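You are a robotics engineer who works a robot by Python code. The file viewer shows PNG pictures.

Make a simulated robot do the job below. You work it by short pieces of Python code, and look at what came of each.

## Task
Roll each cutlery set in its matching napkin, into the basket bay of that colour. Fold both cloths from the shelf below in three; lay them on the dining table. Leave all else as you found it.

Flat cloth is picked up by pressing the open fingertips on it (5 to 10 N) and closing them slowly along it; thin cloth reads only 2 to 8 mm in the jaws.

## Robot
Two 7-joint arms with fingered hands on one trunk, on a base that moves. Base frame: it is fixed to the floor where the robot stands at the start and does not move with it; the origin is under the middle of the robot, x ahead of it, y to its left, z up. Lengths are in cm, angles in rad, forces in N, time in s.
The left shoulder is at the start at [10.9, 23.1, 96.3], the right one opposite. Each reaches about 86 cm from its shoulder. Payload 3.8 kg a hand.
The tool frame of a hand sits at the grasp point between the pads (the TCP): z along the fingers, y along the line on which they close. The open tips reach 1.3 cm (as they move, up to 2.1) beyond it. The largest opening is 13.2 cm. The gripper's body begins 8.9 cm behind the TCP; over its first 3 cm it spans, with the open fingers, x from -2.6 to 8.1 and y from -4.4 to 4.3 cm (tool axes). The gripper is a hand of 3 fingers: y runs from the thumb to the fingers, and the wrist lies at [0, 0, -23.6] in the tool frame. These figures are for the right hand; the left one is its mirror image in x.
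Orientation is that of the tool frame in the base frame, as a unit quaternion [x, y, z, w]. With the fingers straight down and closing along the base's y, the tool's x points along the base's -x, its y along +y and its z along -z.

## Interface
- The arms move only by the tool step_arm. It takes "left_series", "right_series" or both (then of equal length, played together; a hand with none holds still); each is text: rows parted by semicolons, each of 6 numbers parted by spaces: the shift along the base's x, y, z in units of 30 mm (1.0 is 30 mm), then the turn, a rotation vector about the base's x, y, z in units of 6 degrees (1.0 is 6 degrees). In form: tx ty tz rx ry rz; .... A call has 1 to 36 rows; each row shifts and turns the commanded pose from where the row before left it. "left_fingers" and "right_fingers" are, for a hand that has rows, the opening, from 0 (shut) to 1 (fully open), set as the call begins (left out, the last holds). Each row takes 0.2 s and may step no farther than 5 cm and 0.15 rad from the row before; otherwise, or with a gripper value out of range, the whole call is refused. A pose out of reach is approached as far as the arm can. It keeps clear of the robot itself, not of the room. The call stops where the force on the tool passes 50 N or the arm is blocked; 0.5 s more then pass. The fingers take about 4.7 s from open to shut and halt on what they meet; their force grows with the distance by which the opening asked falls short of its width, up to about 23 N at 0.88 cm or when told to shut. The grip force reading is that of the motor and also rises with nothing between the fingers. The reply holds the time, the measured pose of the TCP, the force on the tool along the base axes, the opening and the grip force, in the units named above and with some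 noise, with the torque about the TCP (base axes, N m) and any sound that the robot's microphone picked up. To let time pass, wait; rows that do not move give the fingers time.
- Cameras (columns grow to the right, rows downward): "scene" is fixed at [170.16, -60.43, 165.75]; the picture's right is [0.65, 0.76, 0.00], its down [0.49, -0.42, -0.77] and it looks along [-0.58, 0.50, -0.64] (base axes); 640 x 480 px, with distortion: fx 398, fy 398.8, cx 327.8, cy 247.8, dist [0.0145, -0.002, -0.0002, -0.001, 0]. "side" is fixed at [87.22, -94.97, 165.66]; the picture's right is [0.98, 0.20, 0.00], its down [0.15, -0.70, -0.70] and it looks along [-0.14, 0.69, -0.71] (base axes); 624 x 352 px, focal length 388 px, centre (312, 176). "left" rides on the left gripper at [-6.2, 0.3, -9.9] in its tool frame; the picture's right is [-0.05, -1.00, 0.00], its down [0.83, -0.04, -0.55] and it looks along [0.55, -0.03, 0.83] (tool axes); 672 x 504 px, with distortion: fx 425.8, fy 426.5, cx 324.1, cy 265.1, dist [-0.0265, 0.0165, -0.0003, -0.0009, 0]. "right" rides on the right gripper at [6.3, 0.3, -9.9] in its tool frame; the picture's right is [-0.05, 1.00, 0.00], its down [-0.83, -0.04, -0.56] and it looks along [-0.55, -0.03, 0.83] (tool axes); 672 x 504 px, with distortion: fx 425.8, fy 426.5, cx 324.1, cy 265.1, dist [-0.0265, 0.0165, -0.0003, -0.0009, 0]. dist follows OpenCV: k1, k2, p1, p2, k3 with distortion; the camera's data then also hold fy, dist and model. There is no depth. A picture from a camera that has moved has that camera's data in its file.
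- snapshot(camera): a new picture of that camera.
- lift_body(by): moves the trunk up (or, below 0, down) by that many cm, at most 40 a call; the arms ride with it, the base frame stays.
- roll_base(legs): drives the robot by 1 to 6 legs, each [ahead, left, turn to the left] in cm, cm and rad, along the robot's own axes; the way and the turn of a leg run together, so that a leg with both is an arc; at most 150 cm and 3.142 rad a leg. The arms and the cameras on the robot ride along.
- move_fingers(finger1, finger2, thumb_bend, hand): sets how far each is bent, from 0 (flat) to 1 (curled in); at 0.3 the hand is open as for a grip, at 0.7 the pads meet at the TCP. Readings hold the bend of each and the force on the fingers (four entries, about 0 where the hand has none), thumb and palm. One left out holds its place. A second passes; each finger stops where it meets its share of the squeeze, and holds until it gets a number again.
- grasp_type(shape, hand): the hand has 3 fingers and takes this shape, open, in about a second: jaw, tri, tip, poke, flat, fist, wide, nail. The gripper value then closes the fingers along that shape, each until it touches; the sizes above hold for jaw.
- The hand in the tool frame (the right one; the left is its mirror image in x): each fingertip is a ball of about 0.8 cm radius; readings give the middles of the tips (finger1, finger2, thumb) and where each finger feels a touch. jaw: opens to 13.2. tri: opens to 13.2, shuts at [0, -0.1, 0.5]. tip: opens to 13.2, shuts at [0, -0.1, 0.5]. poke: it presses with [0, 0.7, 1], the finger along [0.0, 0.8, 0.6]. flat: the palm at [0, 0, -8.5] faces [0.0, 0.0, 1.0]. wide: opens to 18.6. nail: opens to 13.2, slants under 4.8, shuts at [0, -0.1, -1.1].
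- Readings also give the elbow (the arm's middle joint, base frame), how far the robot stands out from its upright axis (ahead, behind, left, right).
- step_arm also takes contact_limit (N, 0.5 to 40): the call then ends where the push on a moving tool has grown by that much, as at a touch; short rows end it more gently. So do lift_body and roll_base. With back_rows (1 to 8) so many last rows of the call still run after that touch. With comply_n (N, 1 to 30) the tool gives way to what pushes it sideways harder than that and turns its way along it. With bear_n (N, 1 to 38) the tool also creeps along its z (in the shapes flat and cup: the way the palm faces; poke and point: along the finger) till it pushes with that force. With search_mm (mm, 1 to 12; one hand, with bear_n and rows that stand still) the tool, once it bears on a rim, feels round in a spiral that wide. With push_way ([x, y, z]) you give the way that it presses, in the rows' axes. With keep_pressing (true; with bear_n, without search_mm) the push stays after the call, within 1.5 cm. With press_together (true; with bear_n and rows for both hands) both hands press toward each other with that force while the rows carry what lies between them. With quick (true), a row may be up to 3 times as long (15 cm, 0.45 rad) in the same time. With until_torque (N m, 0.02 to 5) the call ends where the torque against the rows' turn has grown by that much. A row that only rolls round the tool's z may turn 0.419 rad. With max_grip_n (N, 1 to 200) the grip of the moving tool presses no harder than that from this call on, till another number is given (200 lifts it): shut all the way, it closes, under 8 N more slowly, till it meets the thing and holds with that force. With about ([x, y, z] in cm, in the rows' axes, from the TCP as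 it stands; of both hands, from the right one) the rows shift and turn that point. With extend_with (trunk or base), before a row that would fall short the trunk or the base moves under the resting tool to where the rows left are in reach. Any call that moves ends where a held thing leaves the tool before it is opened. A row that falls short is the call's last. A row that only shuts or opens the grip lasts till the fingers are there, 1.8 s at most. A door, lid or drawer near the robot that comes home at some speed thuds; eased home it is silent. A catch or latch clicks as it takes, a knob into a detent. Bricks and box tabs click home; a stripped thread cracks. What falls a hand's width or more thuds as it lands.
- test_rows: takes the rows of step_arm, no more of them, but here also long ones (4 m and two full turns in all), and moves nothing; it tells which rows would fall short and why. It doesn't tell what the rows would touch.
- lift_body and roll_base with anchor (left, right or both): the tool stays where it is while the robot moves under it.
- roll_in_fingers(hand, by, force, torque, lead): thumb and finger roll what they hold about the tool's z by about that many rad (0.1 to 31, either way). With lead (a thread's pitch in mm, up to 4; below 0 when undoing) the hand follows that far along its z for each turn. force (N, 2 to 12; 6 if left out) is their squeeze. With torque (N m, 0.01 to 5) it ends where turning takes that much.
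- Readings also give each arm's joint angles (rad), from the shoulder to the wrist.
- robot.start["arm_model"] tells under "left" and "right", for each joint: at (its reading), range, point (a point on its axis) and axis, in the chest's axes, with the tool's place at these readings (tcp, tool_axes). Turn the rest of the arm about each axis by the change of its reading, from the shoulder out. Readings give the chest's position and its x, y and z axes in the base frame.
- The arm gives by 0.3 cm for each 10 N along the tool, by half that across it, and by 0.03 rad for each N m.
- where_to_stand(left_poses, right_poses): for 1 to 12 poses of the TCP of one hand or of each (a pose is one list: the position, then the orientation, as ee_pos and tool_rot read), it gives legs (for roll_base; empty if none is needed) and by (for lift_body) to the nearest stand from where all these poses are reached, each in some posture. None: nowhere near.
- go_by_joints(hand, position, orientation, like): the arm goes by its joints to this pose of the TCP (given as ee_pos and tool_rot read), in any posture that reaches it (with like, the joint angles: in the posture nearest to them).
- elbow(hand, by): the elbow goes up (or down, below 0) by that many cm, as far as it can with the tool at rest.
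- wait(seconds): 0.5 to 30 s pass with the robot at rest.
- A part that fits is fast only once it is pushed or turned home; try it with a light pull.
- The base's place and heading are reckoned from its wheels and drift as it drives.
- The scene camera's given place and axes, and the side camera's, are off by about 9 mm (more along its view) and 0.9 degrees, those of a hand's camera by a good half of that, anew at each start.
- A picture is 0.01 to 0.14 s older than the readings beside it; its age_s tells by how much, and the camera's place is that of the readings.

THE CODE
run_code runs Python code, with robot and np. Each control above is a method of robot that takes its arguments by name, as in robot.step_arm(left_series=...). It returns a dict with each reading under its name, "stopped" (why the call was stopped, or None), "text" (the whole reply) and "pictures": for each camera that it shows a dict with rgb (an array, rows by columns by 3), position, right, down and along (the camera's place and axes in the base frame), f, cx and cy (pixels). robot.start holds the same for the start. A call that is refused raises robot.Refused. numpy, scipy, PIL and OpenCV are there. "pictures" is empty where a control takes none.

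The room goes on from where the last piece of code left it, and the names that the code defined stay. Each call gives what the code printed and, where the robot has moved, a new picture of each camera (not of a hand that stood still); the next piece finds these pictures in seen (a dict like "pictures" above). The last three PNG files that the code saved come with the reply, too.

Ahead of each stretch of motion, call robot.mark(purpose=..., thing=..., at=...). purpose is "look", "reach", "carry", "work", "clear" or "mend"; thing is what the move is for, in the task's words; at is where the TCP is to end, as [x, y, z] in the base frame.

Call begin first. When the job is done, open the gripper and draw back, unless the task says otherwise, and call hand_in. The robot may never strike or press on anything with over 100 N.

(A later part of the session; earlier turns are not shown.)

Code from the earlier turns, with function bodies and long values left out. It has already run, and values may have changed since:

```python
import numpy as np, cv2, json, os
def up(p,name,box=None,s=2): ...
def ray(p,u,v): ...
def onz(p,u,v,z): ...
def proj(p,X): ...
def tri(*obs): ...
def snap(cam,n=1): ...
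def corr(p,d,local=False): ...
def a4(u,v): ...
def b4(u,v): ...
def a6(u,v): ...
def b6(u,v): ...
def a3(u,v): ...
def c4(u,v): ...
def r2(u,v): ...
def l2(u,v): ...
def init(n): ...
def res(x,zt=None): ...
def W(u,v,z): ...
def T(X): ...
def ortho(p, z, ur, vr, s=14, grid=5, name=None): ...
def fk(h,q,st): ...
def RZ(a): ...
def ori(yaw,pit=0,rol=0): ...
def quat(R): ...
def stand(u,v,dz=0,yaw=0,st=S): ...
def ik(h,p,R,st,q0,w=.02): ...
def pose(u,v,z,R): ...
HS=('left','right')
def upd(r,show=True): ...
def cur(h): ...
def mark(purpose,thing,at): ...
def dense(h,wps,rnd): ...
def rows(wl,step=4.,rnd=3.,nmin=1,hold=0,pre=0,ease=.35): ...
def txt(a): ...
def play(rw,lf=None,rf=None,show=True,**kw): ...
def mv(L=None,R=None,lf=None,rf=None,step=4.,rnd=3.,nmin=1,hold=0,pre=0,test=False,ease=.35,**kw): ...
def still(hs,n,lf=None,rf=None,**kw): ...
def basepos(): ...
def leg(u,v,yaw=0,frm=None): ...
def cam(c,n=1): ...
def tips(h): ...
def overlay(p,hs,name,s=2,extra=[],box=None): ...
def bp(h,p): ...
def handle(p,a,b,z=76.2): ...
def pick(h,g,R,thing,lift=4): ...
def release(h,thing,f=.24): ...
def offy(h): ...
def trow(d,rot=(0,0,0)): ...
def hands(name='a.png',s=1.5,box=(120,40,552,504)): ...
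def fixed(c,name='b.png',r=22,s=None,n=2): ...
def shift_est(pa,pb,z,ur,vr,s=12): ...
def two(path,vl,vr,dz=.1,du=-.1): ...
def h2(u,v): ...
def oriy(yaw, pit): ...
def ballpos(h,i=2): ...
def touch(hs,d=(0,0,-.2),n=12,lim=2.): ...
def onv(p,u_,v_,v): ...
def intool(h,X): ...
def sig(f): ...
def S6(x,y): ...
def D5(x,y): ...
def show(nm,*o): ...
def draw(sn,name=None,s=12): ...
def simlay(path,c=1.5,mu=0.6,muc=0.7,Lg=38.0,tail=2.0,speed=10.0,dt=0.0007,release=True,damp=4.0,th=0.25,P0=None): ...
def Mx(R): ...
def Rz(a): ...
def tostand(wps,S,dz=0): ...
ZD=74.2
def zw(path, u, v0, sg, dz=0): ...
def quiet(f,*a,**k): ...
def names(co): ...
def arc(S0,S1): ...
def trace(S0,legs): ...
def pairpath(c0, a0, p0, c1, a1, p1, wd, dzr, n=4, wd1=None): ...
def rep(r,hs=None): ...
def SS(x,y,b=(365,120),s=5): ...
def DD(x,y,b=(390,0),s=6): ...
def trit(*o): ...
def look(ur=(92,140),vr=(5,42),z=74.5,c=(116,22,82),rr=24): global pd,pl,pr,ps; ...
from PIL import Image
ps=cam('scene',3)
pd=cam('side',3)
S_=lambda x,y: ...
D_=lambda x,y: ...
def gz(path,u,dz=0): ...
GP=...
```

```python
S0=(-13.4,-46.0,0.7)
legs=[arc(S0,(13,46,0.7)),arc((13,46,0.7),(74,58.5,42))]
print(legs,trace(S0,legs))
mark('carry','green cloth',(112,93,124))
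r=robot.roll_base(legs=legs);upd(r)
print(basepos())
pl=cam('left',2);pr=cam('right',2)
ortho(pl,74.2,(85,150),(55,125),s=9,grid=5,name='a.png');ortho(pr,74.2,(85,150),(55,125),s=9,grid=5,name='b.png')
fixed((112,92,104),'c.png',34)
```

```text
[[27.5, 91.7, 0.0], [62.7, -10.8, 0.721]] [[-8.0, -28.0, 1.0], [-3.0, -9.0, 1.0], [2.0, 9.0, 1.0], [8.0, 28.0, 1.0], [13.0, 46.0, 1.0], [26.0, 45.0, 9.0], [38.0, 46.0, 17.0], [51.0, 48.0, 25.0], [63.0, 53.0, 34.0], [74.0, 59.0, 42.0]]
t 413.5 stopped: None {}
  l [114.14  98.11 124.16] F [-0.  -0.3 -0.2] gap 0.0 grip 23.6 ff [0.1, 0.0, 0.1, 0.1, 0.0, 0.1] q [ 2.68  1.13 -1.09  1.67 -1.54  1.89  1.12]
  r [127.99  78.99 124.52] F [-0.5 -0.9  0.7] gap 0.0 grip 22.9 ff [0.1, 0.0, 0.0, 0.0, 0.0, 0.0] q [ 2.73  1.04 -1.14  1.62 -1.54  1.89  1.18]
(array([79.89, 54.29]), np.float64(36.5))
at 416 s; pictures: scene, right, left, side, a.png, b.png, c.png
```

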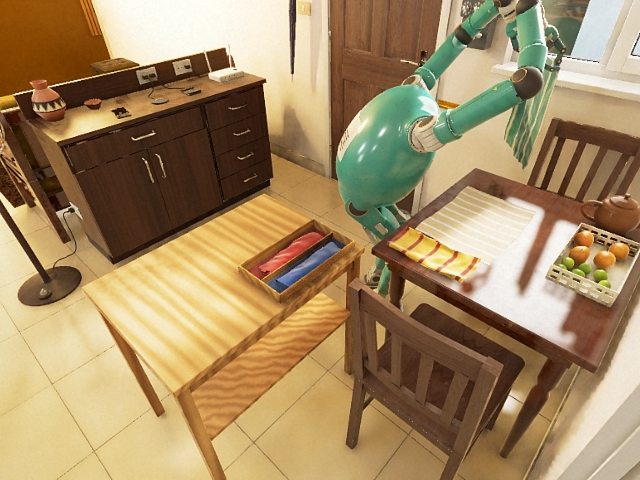

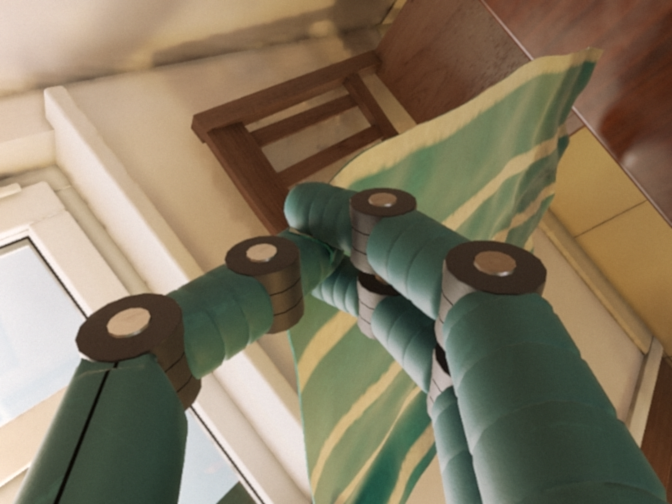

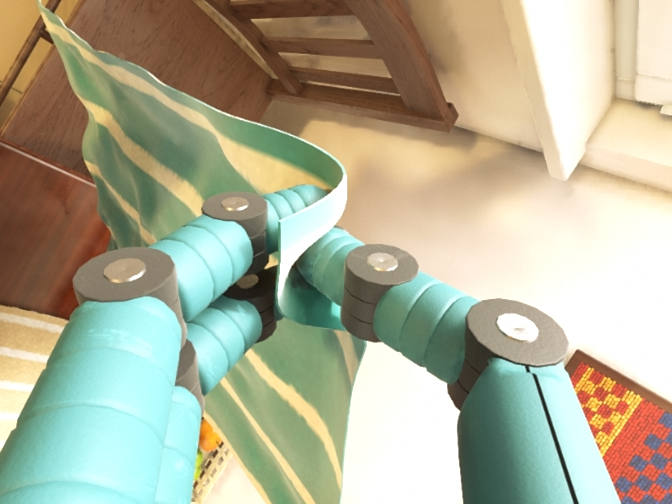

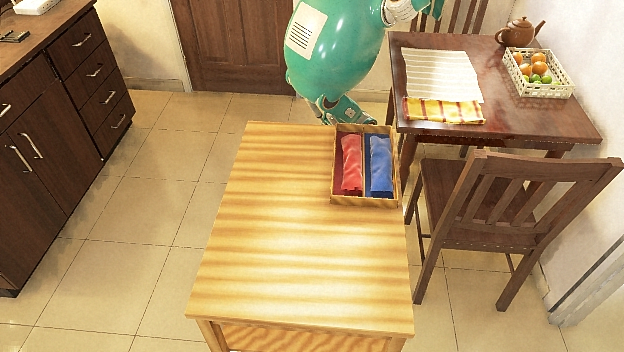

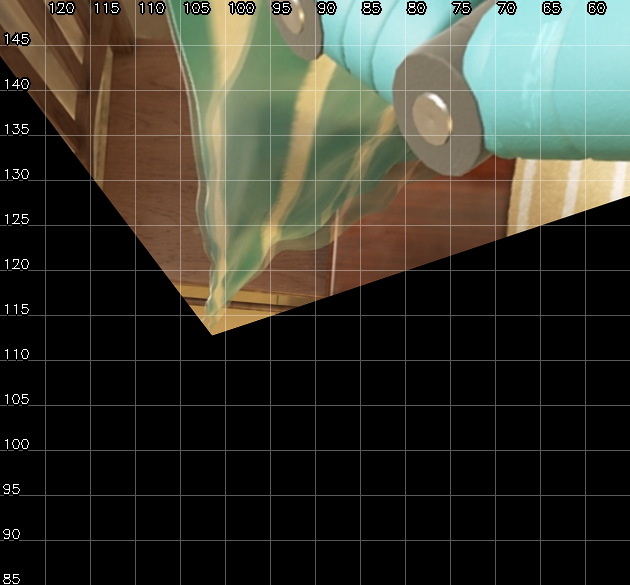

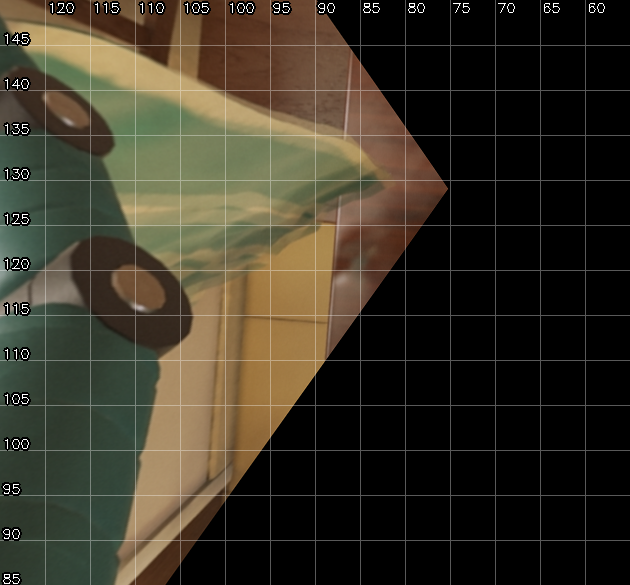

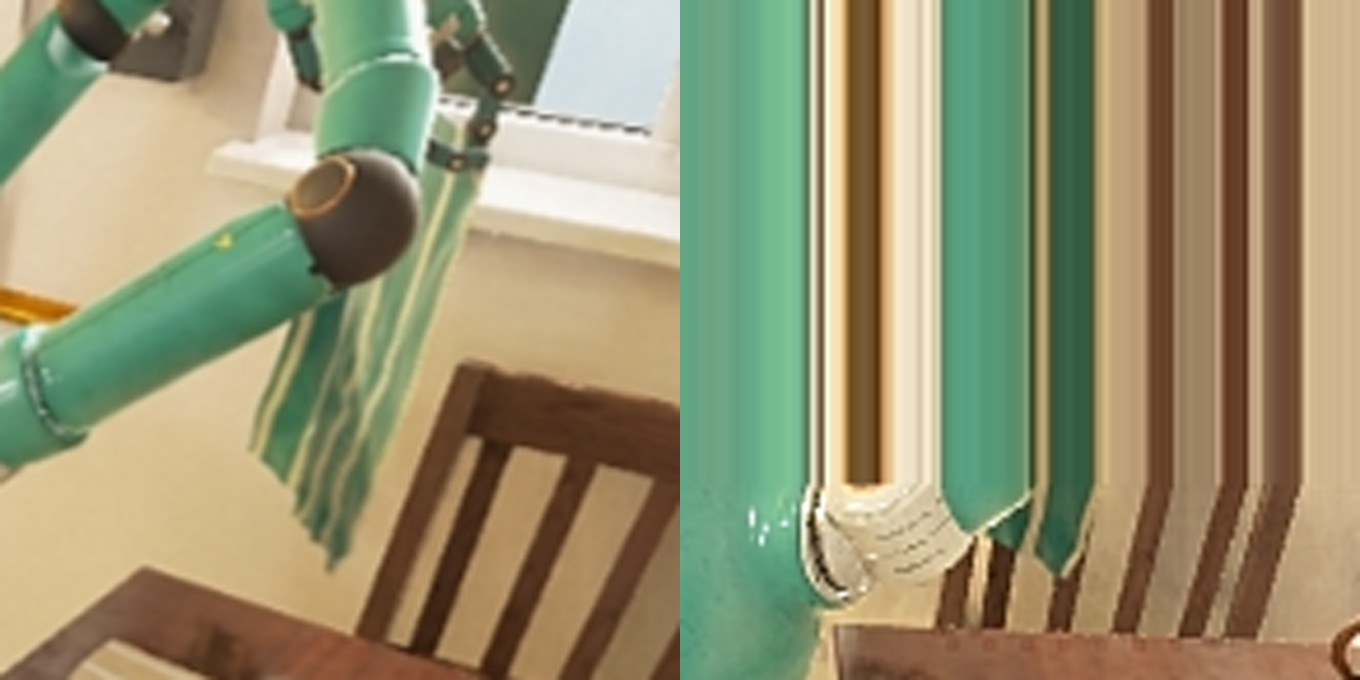

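```python
CALB=dict(d=4.9,c=np.array([80.94,56.64,0]),t=np.array([74.0,57.8,0]))
def TRUE(p): return Rz(CALB['d'])@(np.array(p,float)-CALB['c'])+CALB['t']
def TOLD(p): return Rz(-CALB['d'])@(np.array(p,float)-CALB['t'])+CALB['c']
def tw(wps): return [(tuple(TOLD(p)),Rz(-CALB['d'])@R) for p,R in wps]
def camt(n,k=1):
    p=dict(cam(n,k))
    if n in HS:
        p['position']=W(*TRUE(T(p['position'])))
        for a_ in('right','down','along'): p[a_]=Rz(CALB['d'])@np.array(p[a_])
    return p
print(TRUE(cur('left')[0]),TRUE(cur('right')[0]))
ps=cam('scene',3)
X=TRUE(ballpos('right',2));print(X,proj(ps,W(*X)))
up(ps,'a.png',(510,0,590,90),10)
pl=camt('left');pr=camt('right')
ortho(pl,74.2,(85,150),(55,125),s=9,grid=5,name='b.png');ortho(pr,74.2,(85,150),(55,125),s=9,grid=5,name='c.png');
```

```text
[103.53697437 101.95098715 124.16      ] [118.9734717   84.09137209 124.52      ]
[119.20859416  84.38626433 124.37420565] [[552.51827968  65.83648089]]
at 417 s; pictures: a.png, b.png, c.png
```

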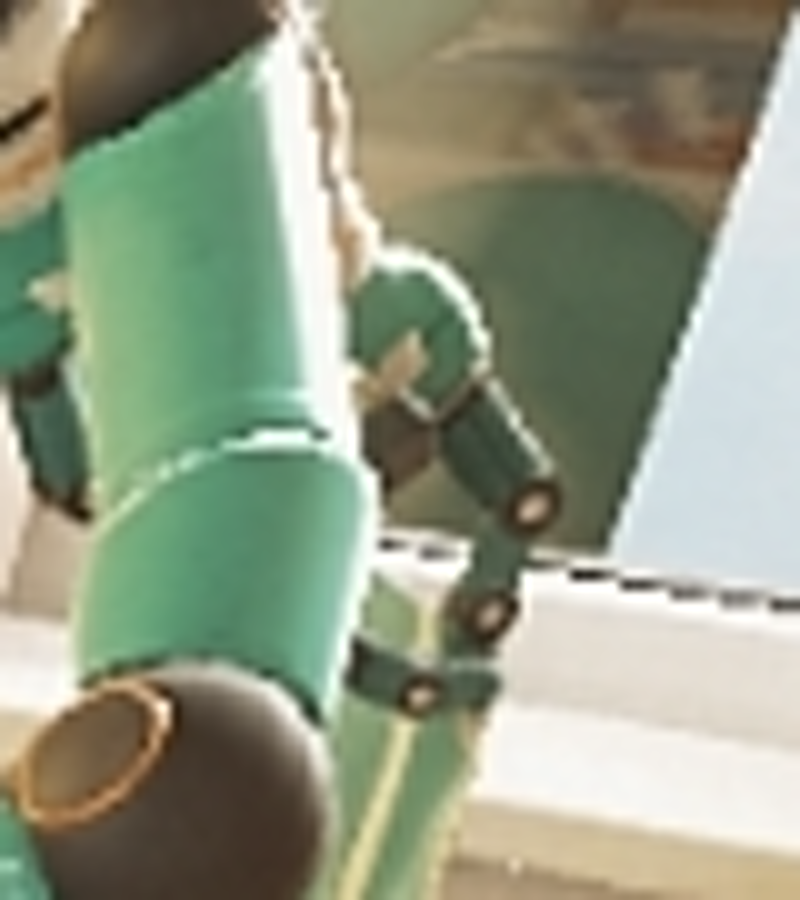

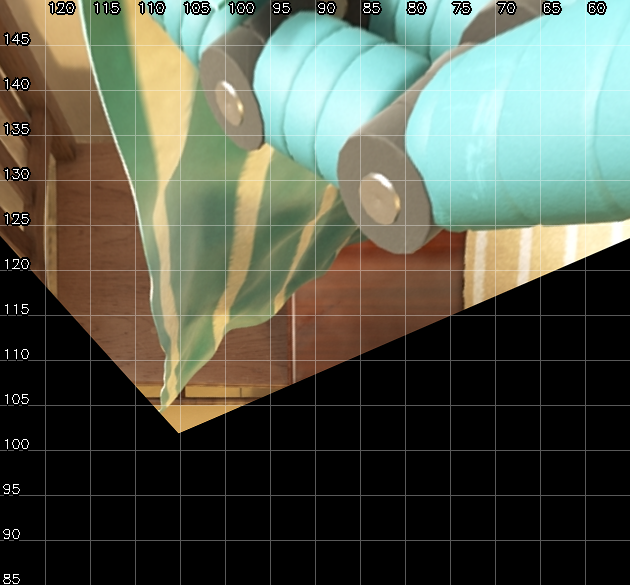

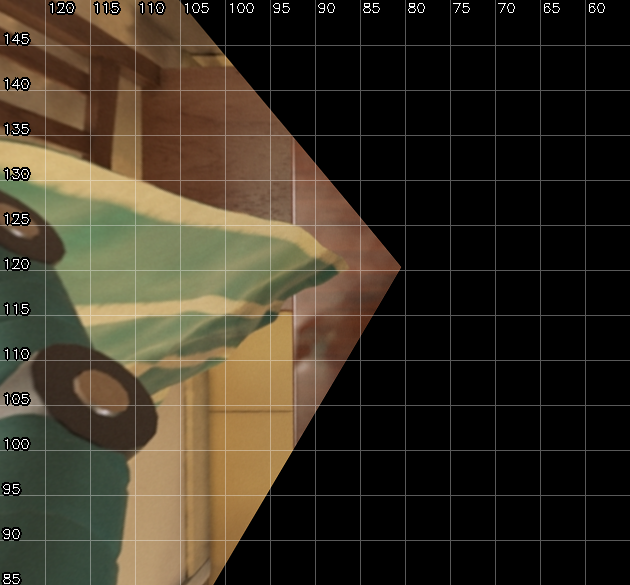

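```python
CALB['t']=np.array([75.9,57.8,0])
pL=TRUE(cur('left')[0]);pR=TRUE(cur('right')[0]);c0=(pL+pR)/2;d=pL-pR
a0=np.degrees(np.arctan2(d[1],d[0]))-90;print(c0,a0,np.linalg.norm(d))
L,R=pairpath(c0,a0,40,(116.2,95.0,ZD+44),90,22,23.6,0.3)
L,R=tw(L),tw(R)
t_=quiet(mv,L=L,R=R,step=3,rnd=1,test=True);print(t_)
if 'every row' in t_:
    robot.mark(purpose='carry',thing='green cloth',at=[float(x) for x in W(104.4,95,ZD+44)])
    r=mv(L=L,R=R,step=3,rnd=1)
    pl=camt('left');pr=camt('right')
    ortho(pl,74.2,(90,145),(55,110),s=11,grid=5,name='a.png');ortho(pr,74.2,(90,145),(55,110),s=11,grid=5,name='b.png')
    fixed((116,92,95),'c.png',34)
```

```text
[113.15522304  93.02117962 124.34      ] 40.83764926472901 23.608915688781646
14 every row is in reach
t 420.1 stopped: None {}
  l [112.57  91.31 117.97] F [ 0.1 -0.   0.1] gap 0.0 grip 22.6 ff [0.0, 0.0, 0.0, 0.0, 0.0, 0.0] q [ 2.9   0.86 -1.53  1.46 -1.13  2.01  2.  ]
  r [136.15  89.3  118.3 ] F [-0.2 -0.5 -0.1] gap 0.0 grip 22.8 ff [0.0, 0.1, 0.1, 0.1, 0.0, 0.1] q [ 2.55  0.72 -1.11  0.72 -1.41  1.82 -0.16]
at 421 s; pictures: scene, right, left, side, a.png, b.png, c.png
```

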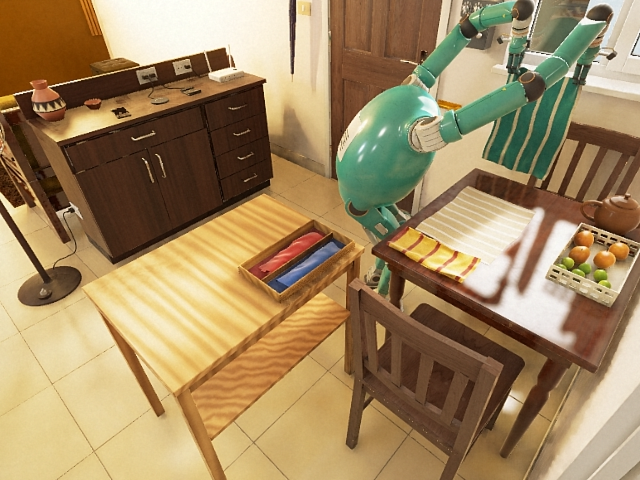

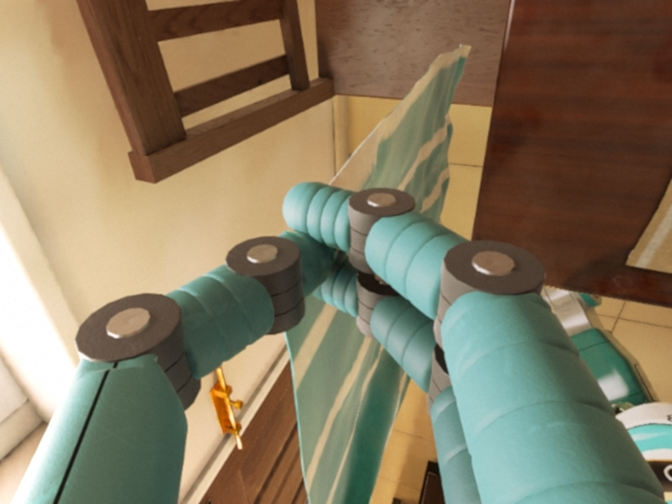

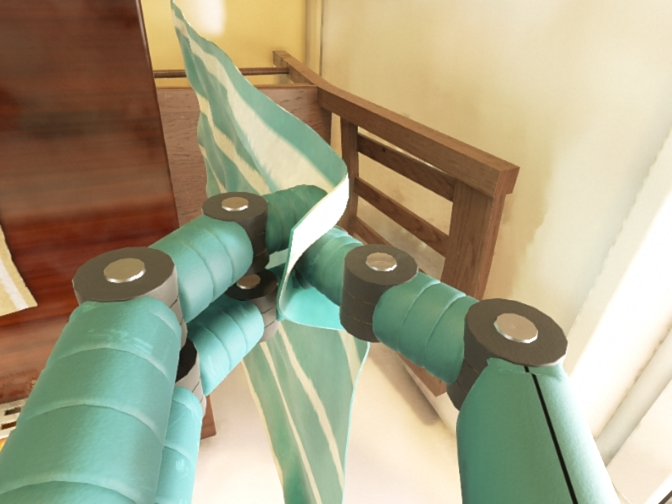

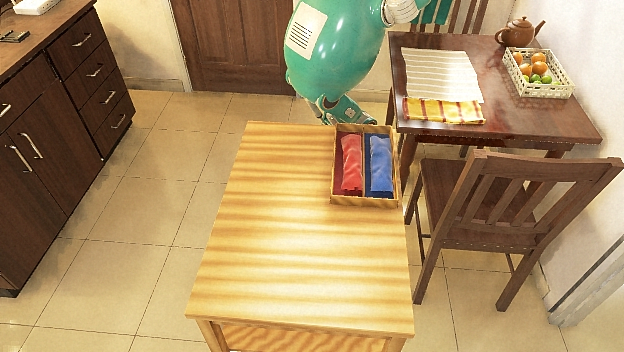

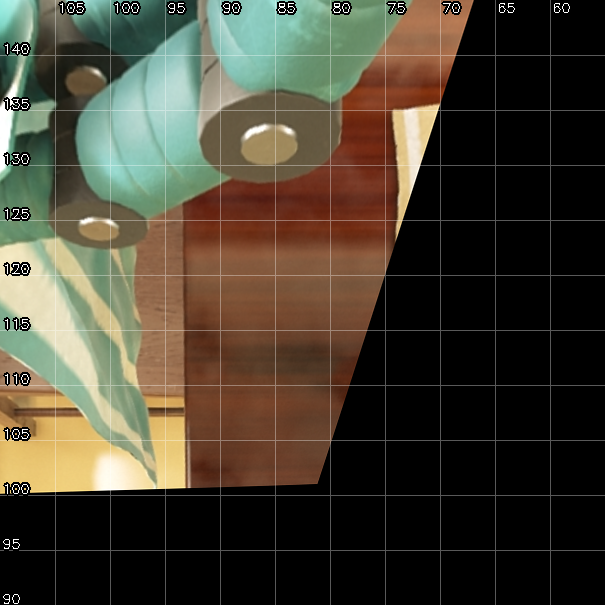

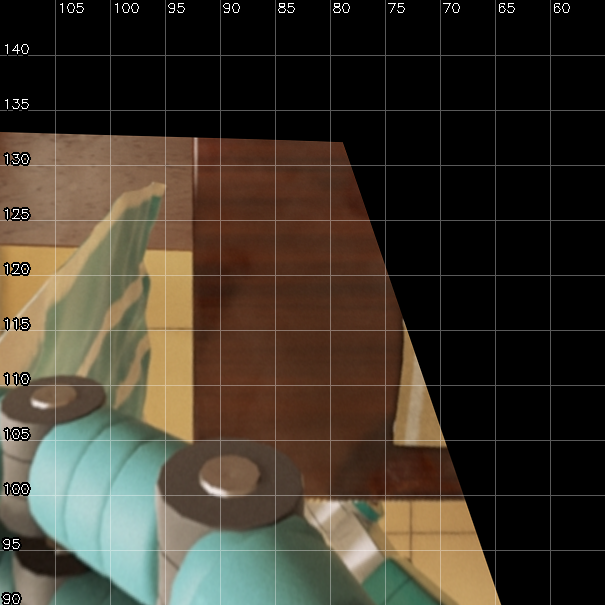

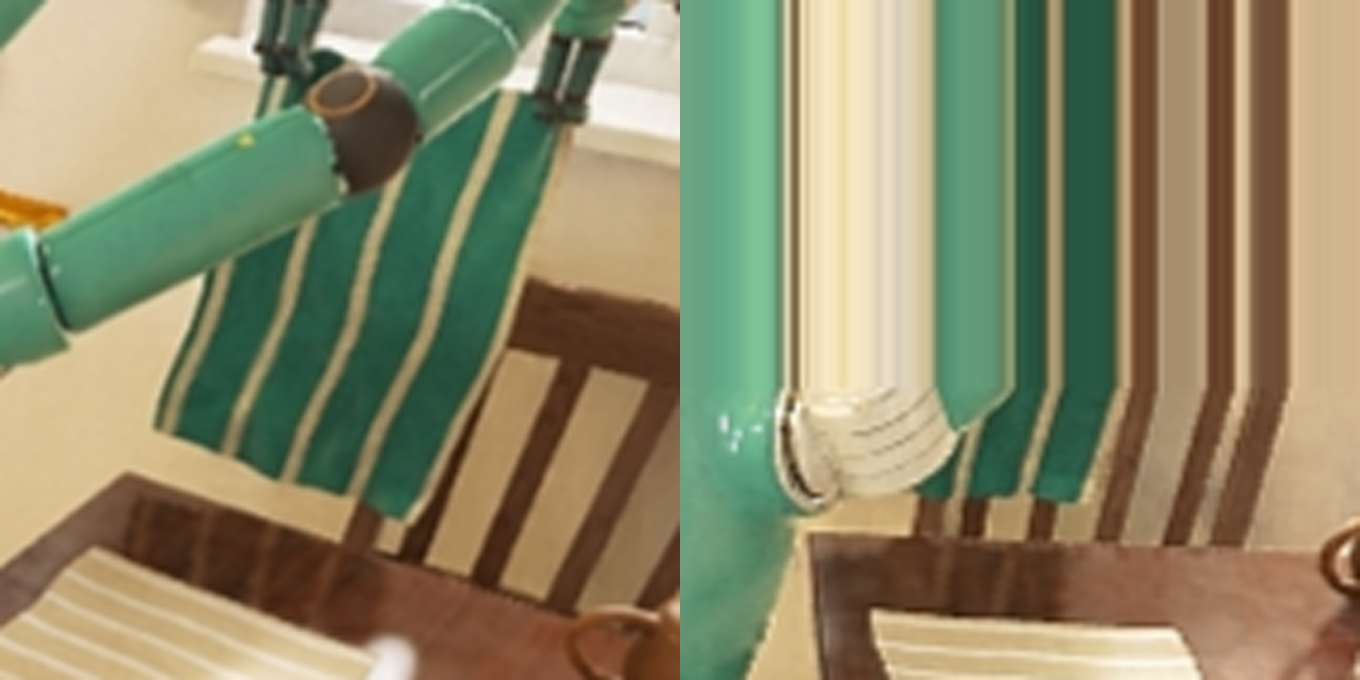

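```python
CALB['t']=np.array([74.5,57.8,0])
GUL,GUR=104.7,128.3
def gmv(path,purpose,step=1.6,rnd=1.0,**kw):
    L=tw(gz(path,GUL,-0.1));R=tw(gz(path,GUR,0.15))
    t_=quiet(mv,L=L,R=R,step=step,rnd=rnd,test=True);print(t_)
    if 'every row' in t_:
        mark(purpose,'green cloth',(GUL,path[-1][0],ZD+path[-1][1]))
        return mv(L=L,R=R,step=step,rnd=rnd,**kw)
def look2(ur=(92,140),vr=(63,100),z=74.5,c=(116,84,82),rr=24):
    global ps,pd,pl,pr
    ps=cam('scene',2);pd=cam('side',2);pl=camt('left');pr=camt('right')
    ims=[]
    for p in (pl,pr,ps,pd):
        ortho(p,z,ur,vr,s=11,grid=5,name='tmp.png');ims.append(np.array(Image.open('tmp.png').convert('RGB')))
    Image.fromarray(np.hstack(ims)).save('a.png')
    fixed(c,'b.png',rr)
    hands('c.png',1.2,(0,0,672,504))
r=gmv([(94.5,35.5,22),(88,32.6,22),(73.5,30,22)],'work',step=1.7,rnd=2)
look2()
```

```text
25 every row is in reach
t 426.8 stopped: None {}
  l [112.41  69.69 104.14] F [-0.2  0.   0. ] gap 0.0 grip 23.1 ff [0.0, 0.1, 0.1, 0.0, 0.0, 0.0] q [ 2.9   0.41 -1.48  1.64 -0.97  1.73  2.6 ]
  r [135.85  67.73 104.32] F [-0.2 -0.4  0.1] gap 0.0 grip 23.0 ff [0.1, 0.0, 0.0, 0.0, 0.0, 0.1] q [ 2.07  1.57 -0.96  1.86 -1.18  1.58  0.04]
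at 427 s; pictures: scene, right, left, side, a.png, b.png, c.png
```

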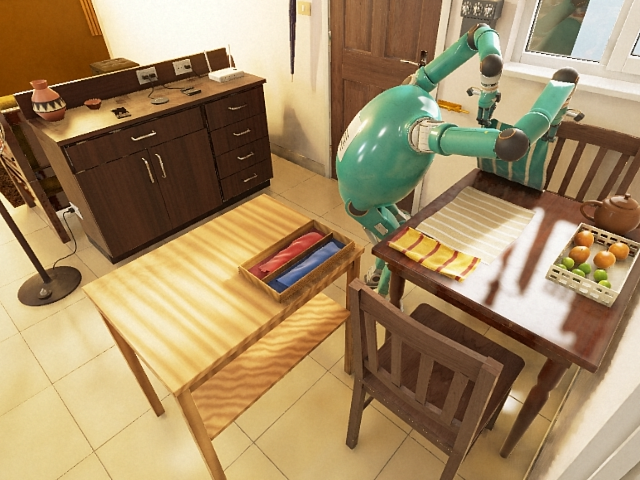

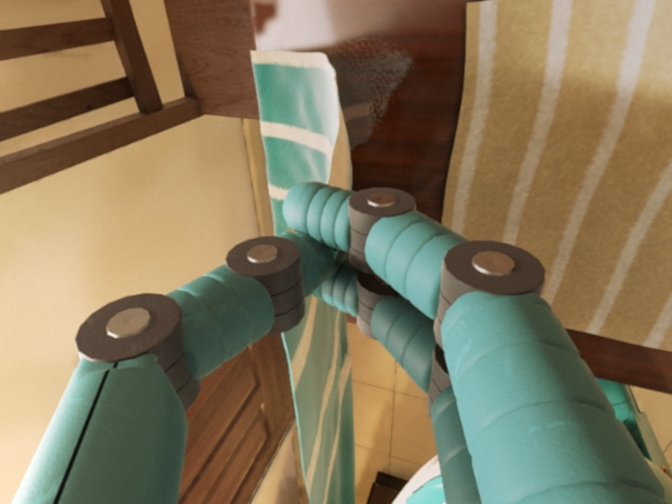

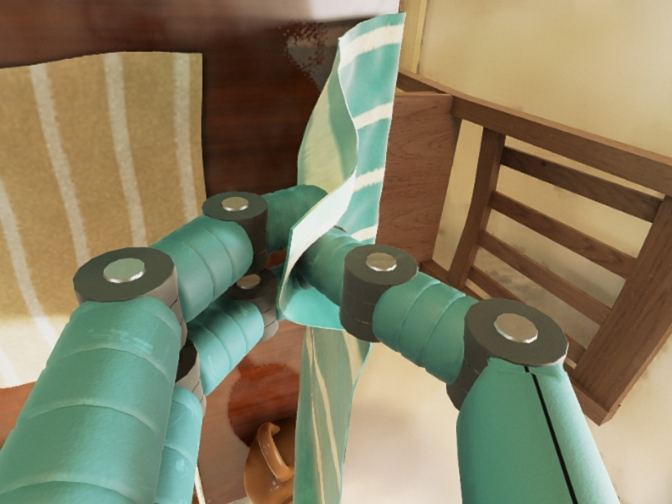

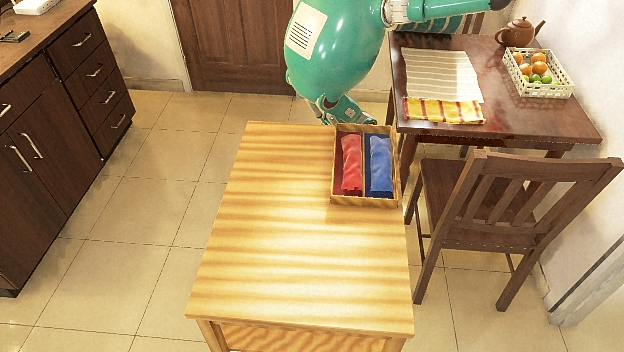

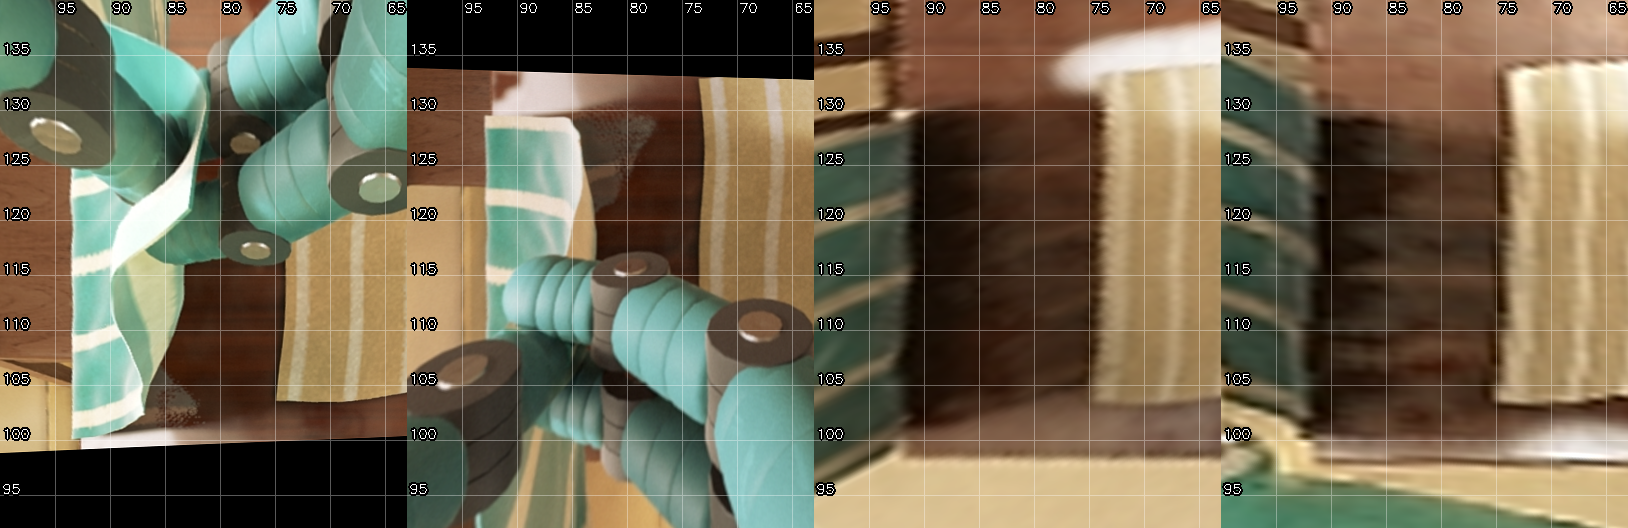

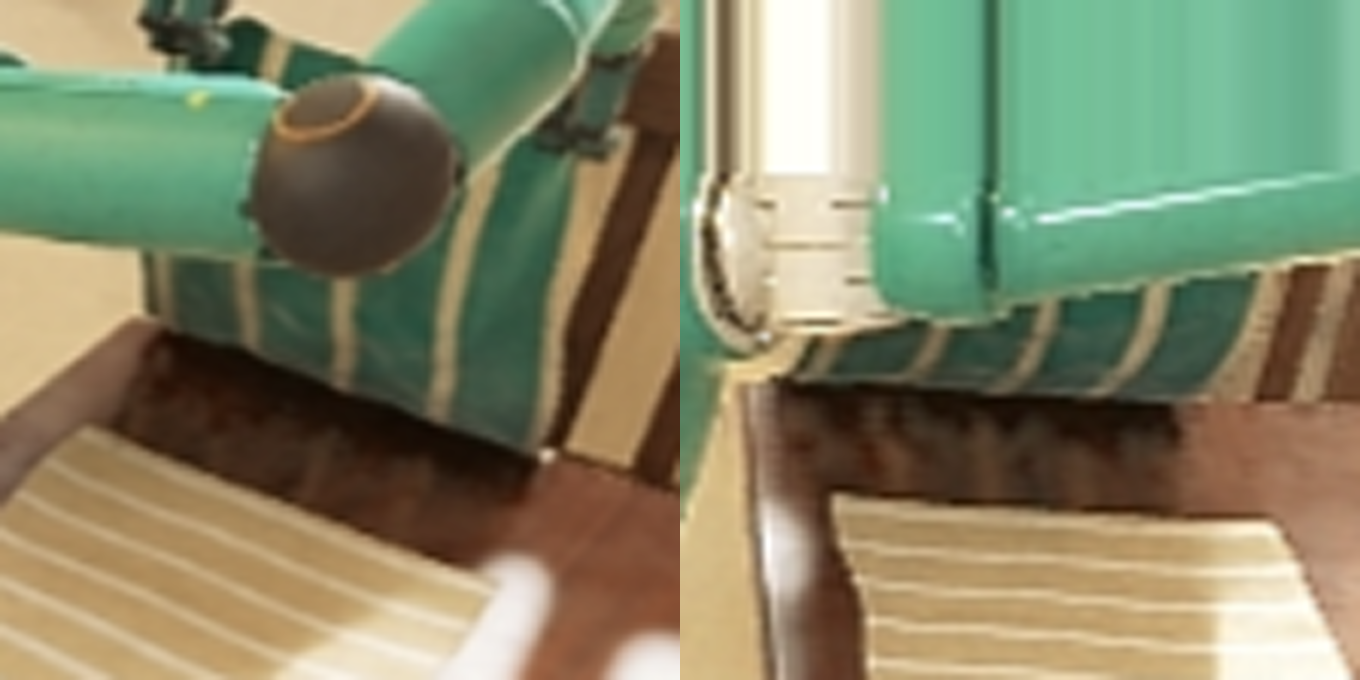

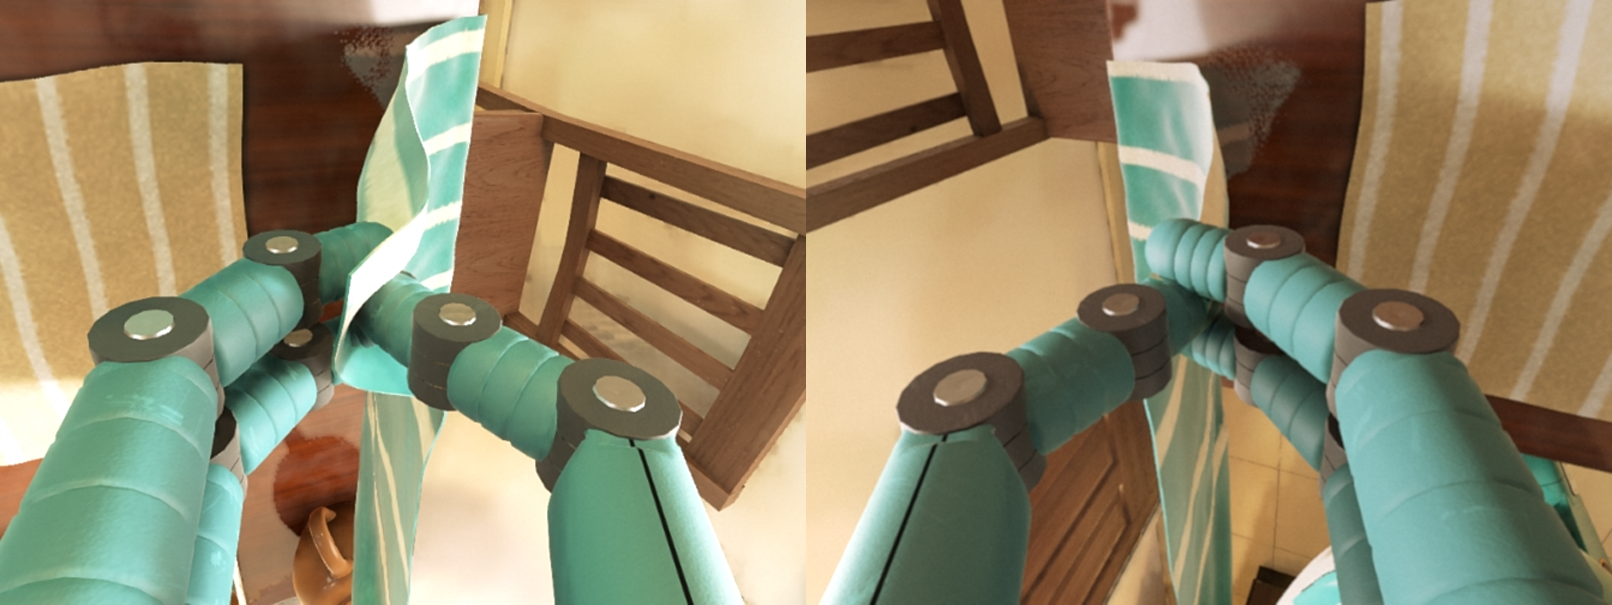

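```python
r=gmv([(72.4,31.0,22)],'work',step=0.6)
look2()
```

```text
4 every row is in reach
t 428.3 stopped: None {}
  l [112.28  68.6  105.11] F [-0.1 -0.1  0.1] gap 0.0 grip 23.0 ff [0.1, 0.0, 0.1, 0.1, 0.0, 0.0] q [ 2.92  0.39 -1.47  1.61 -0.96  1.75  2.61]
  r [135.8   66.56 105.35] F [-0.1 -0.8  0.1] gap 0.0 grip 23.2 ff [0.0, 0.0, 0.0, 0.0, 0.0, 0.0] q [ 2.08  1.6  -0.94  1.87 -1.16  1.59  0.03]
at 429 s; pictures: scene, right, left, side, a.png, b.png, c.png
```

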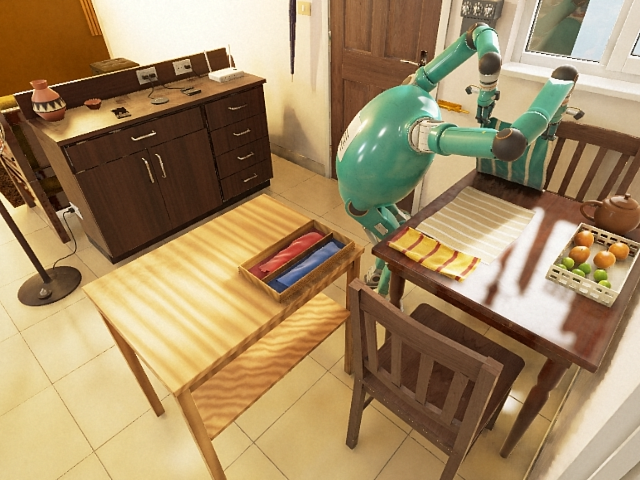

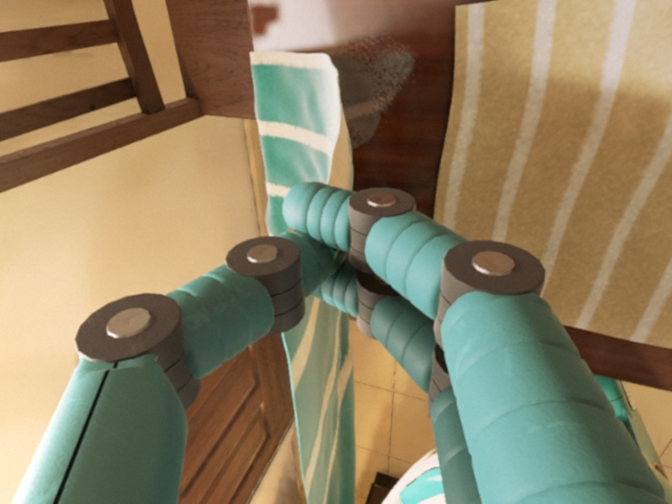

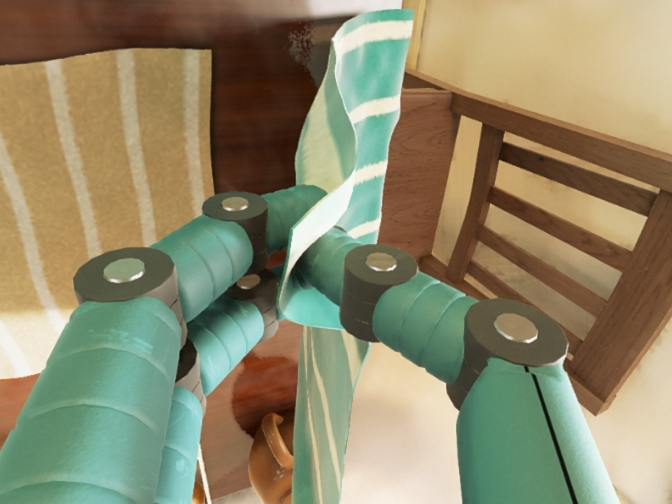

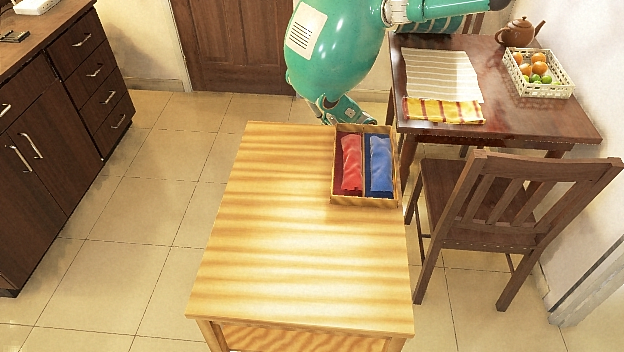

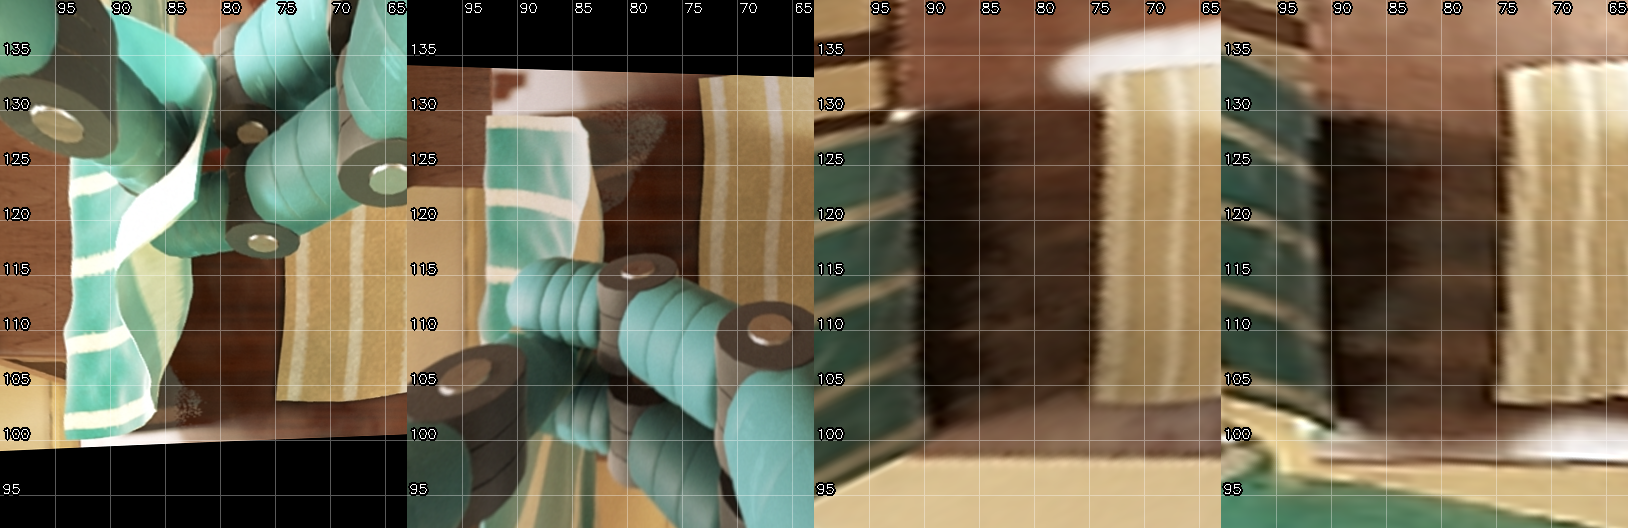

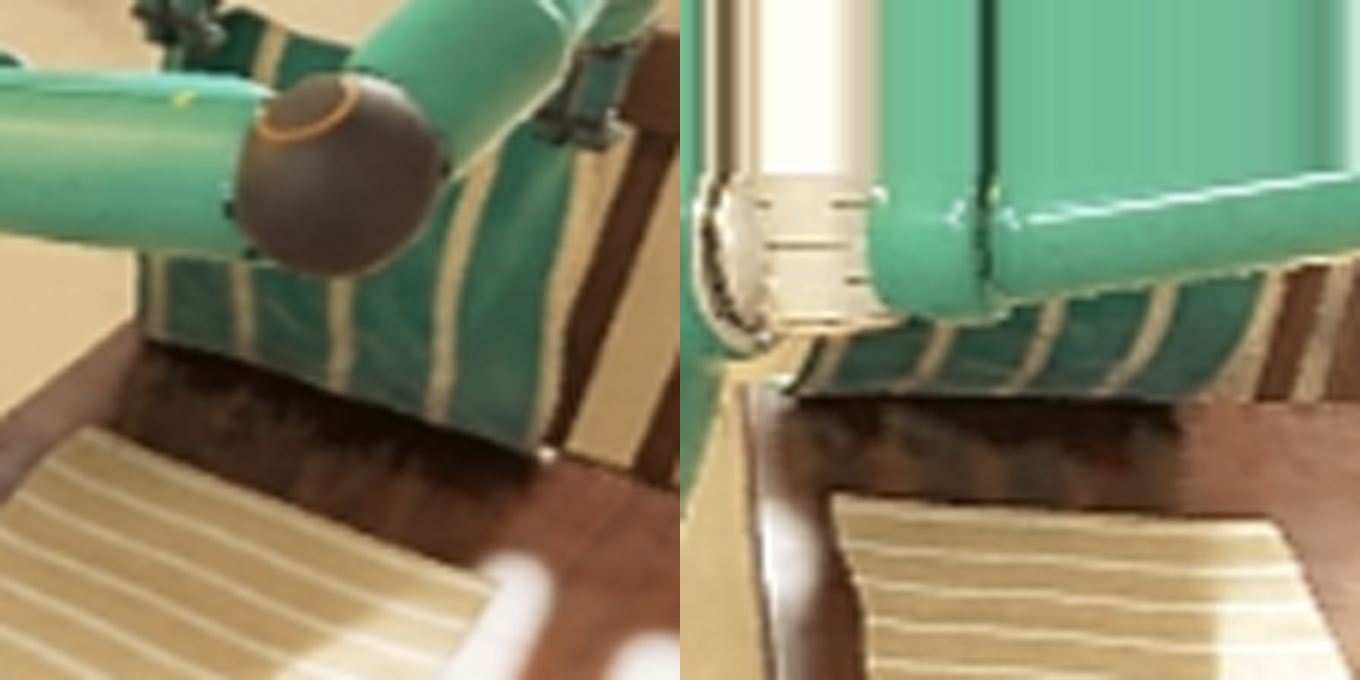

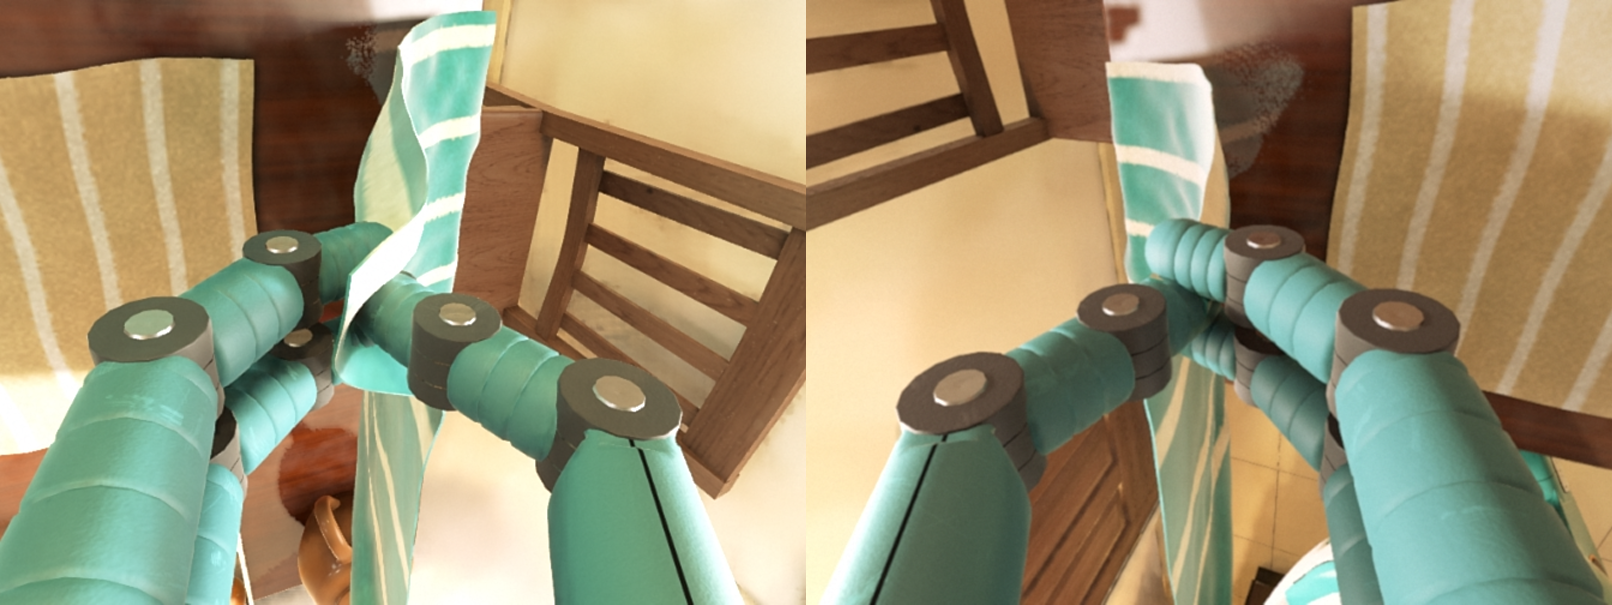

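```python
DZR=0.9
def gmv(path,purpose,step=1.6,rnd=1.0,dzr=None,**kw):
    L=tw(gz(path,GUL,-0.1));R=tw(gz(path,GUR,DZR if dzr is None else dzr))
    t_=quiet(mv,L=L,R=R,step=step,rnd=rnd,test=True);print(t_)
    if 'every row' in t_:
        mark(purpose,'green cloth',(GUL,path[-1][0],ZD+path[-1][1]))
        return mv(L=L,R=R,step=step,rnd=rnd,**kw)
r=gmv([(71.9,31.5,22)],'work',step=0.6)
look2()
```

```text
4 every row is in reach
t 430.1 stopped: None {}
  l [112.24  68.14 105.61] F [-0.1  0.2  0.1] gap 0.0 grip 23.1 ff [0.0, 0.0, 0.0, 0.0, 0.0, 0.0] q [ 2.92  0.38 -1.46  1.59 -0.95  1.76  2.59]
  r [135.75  66.1  106.61] F [-0.2 -0.7  0. ] gap 0.0 grip 23.3 ff [0.0, 0.1, 0.1, 0.1, 0.0, 0.1] q [ 2.1   1.6  -0.93  1.85 -1.15  1.63  0.03]
at 431 s; pictures: scene, right, left, side, a.png, b.png, c.png
```

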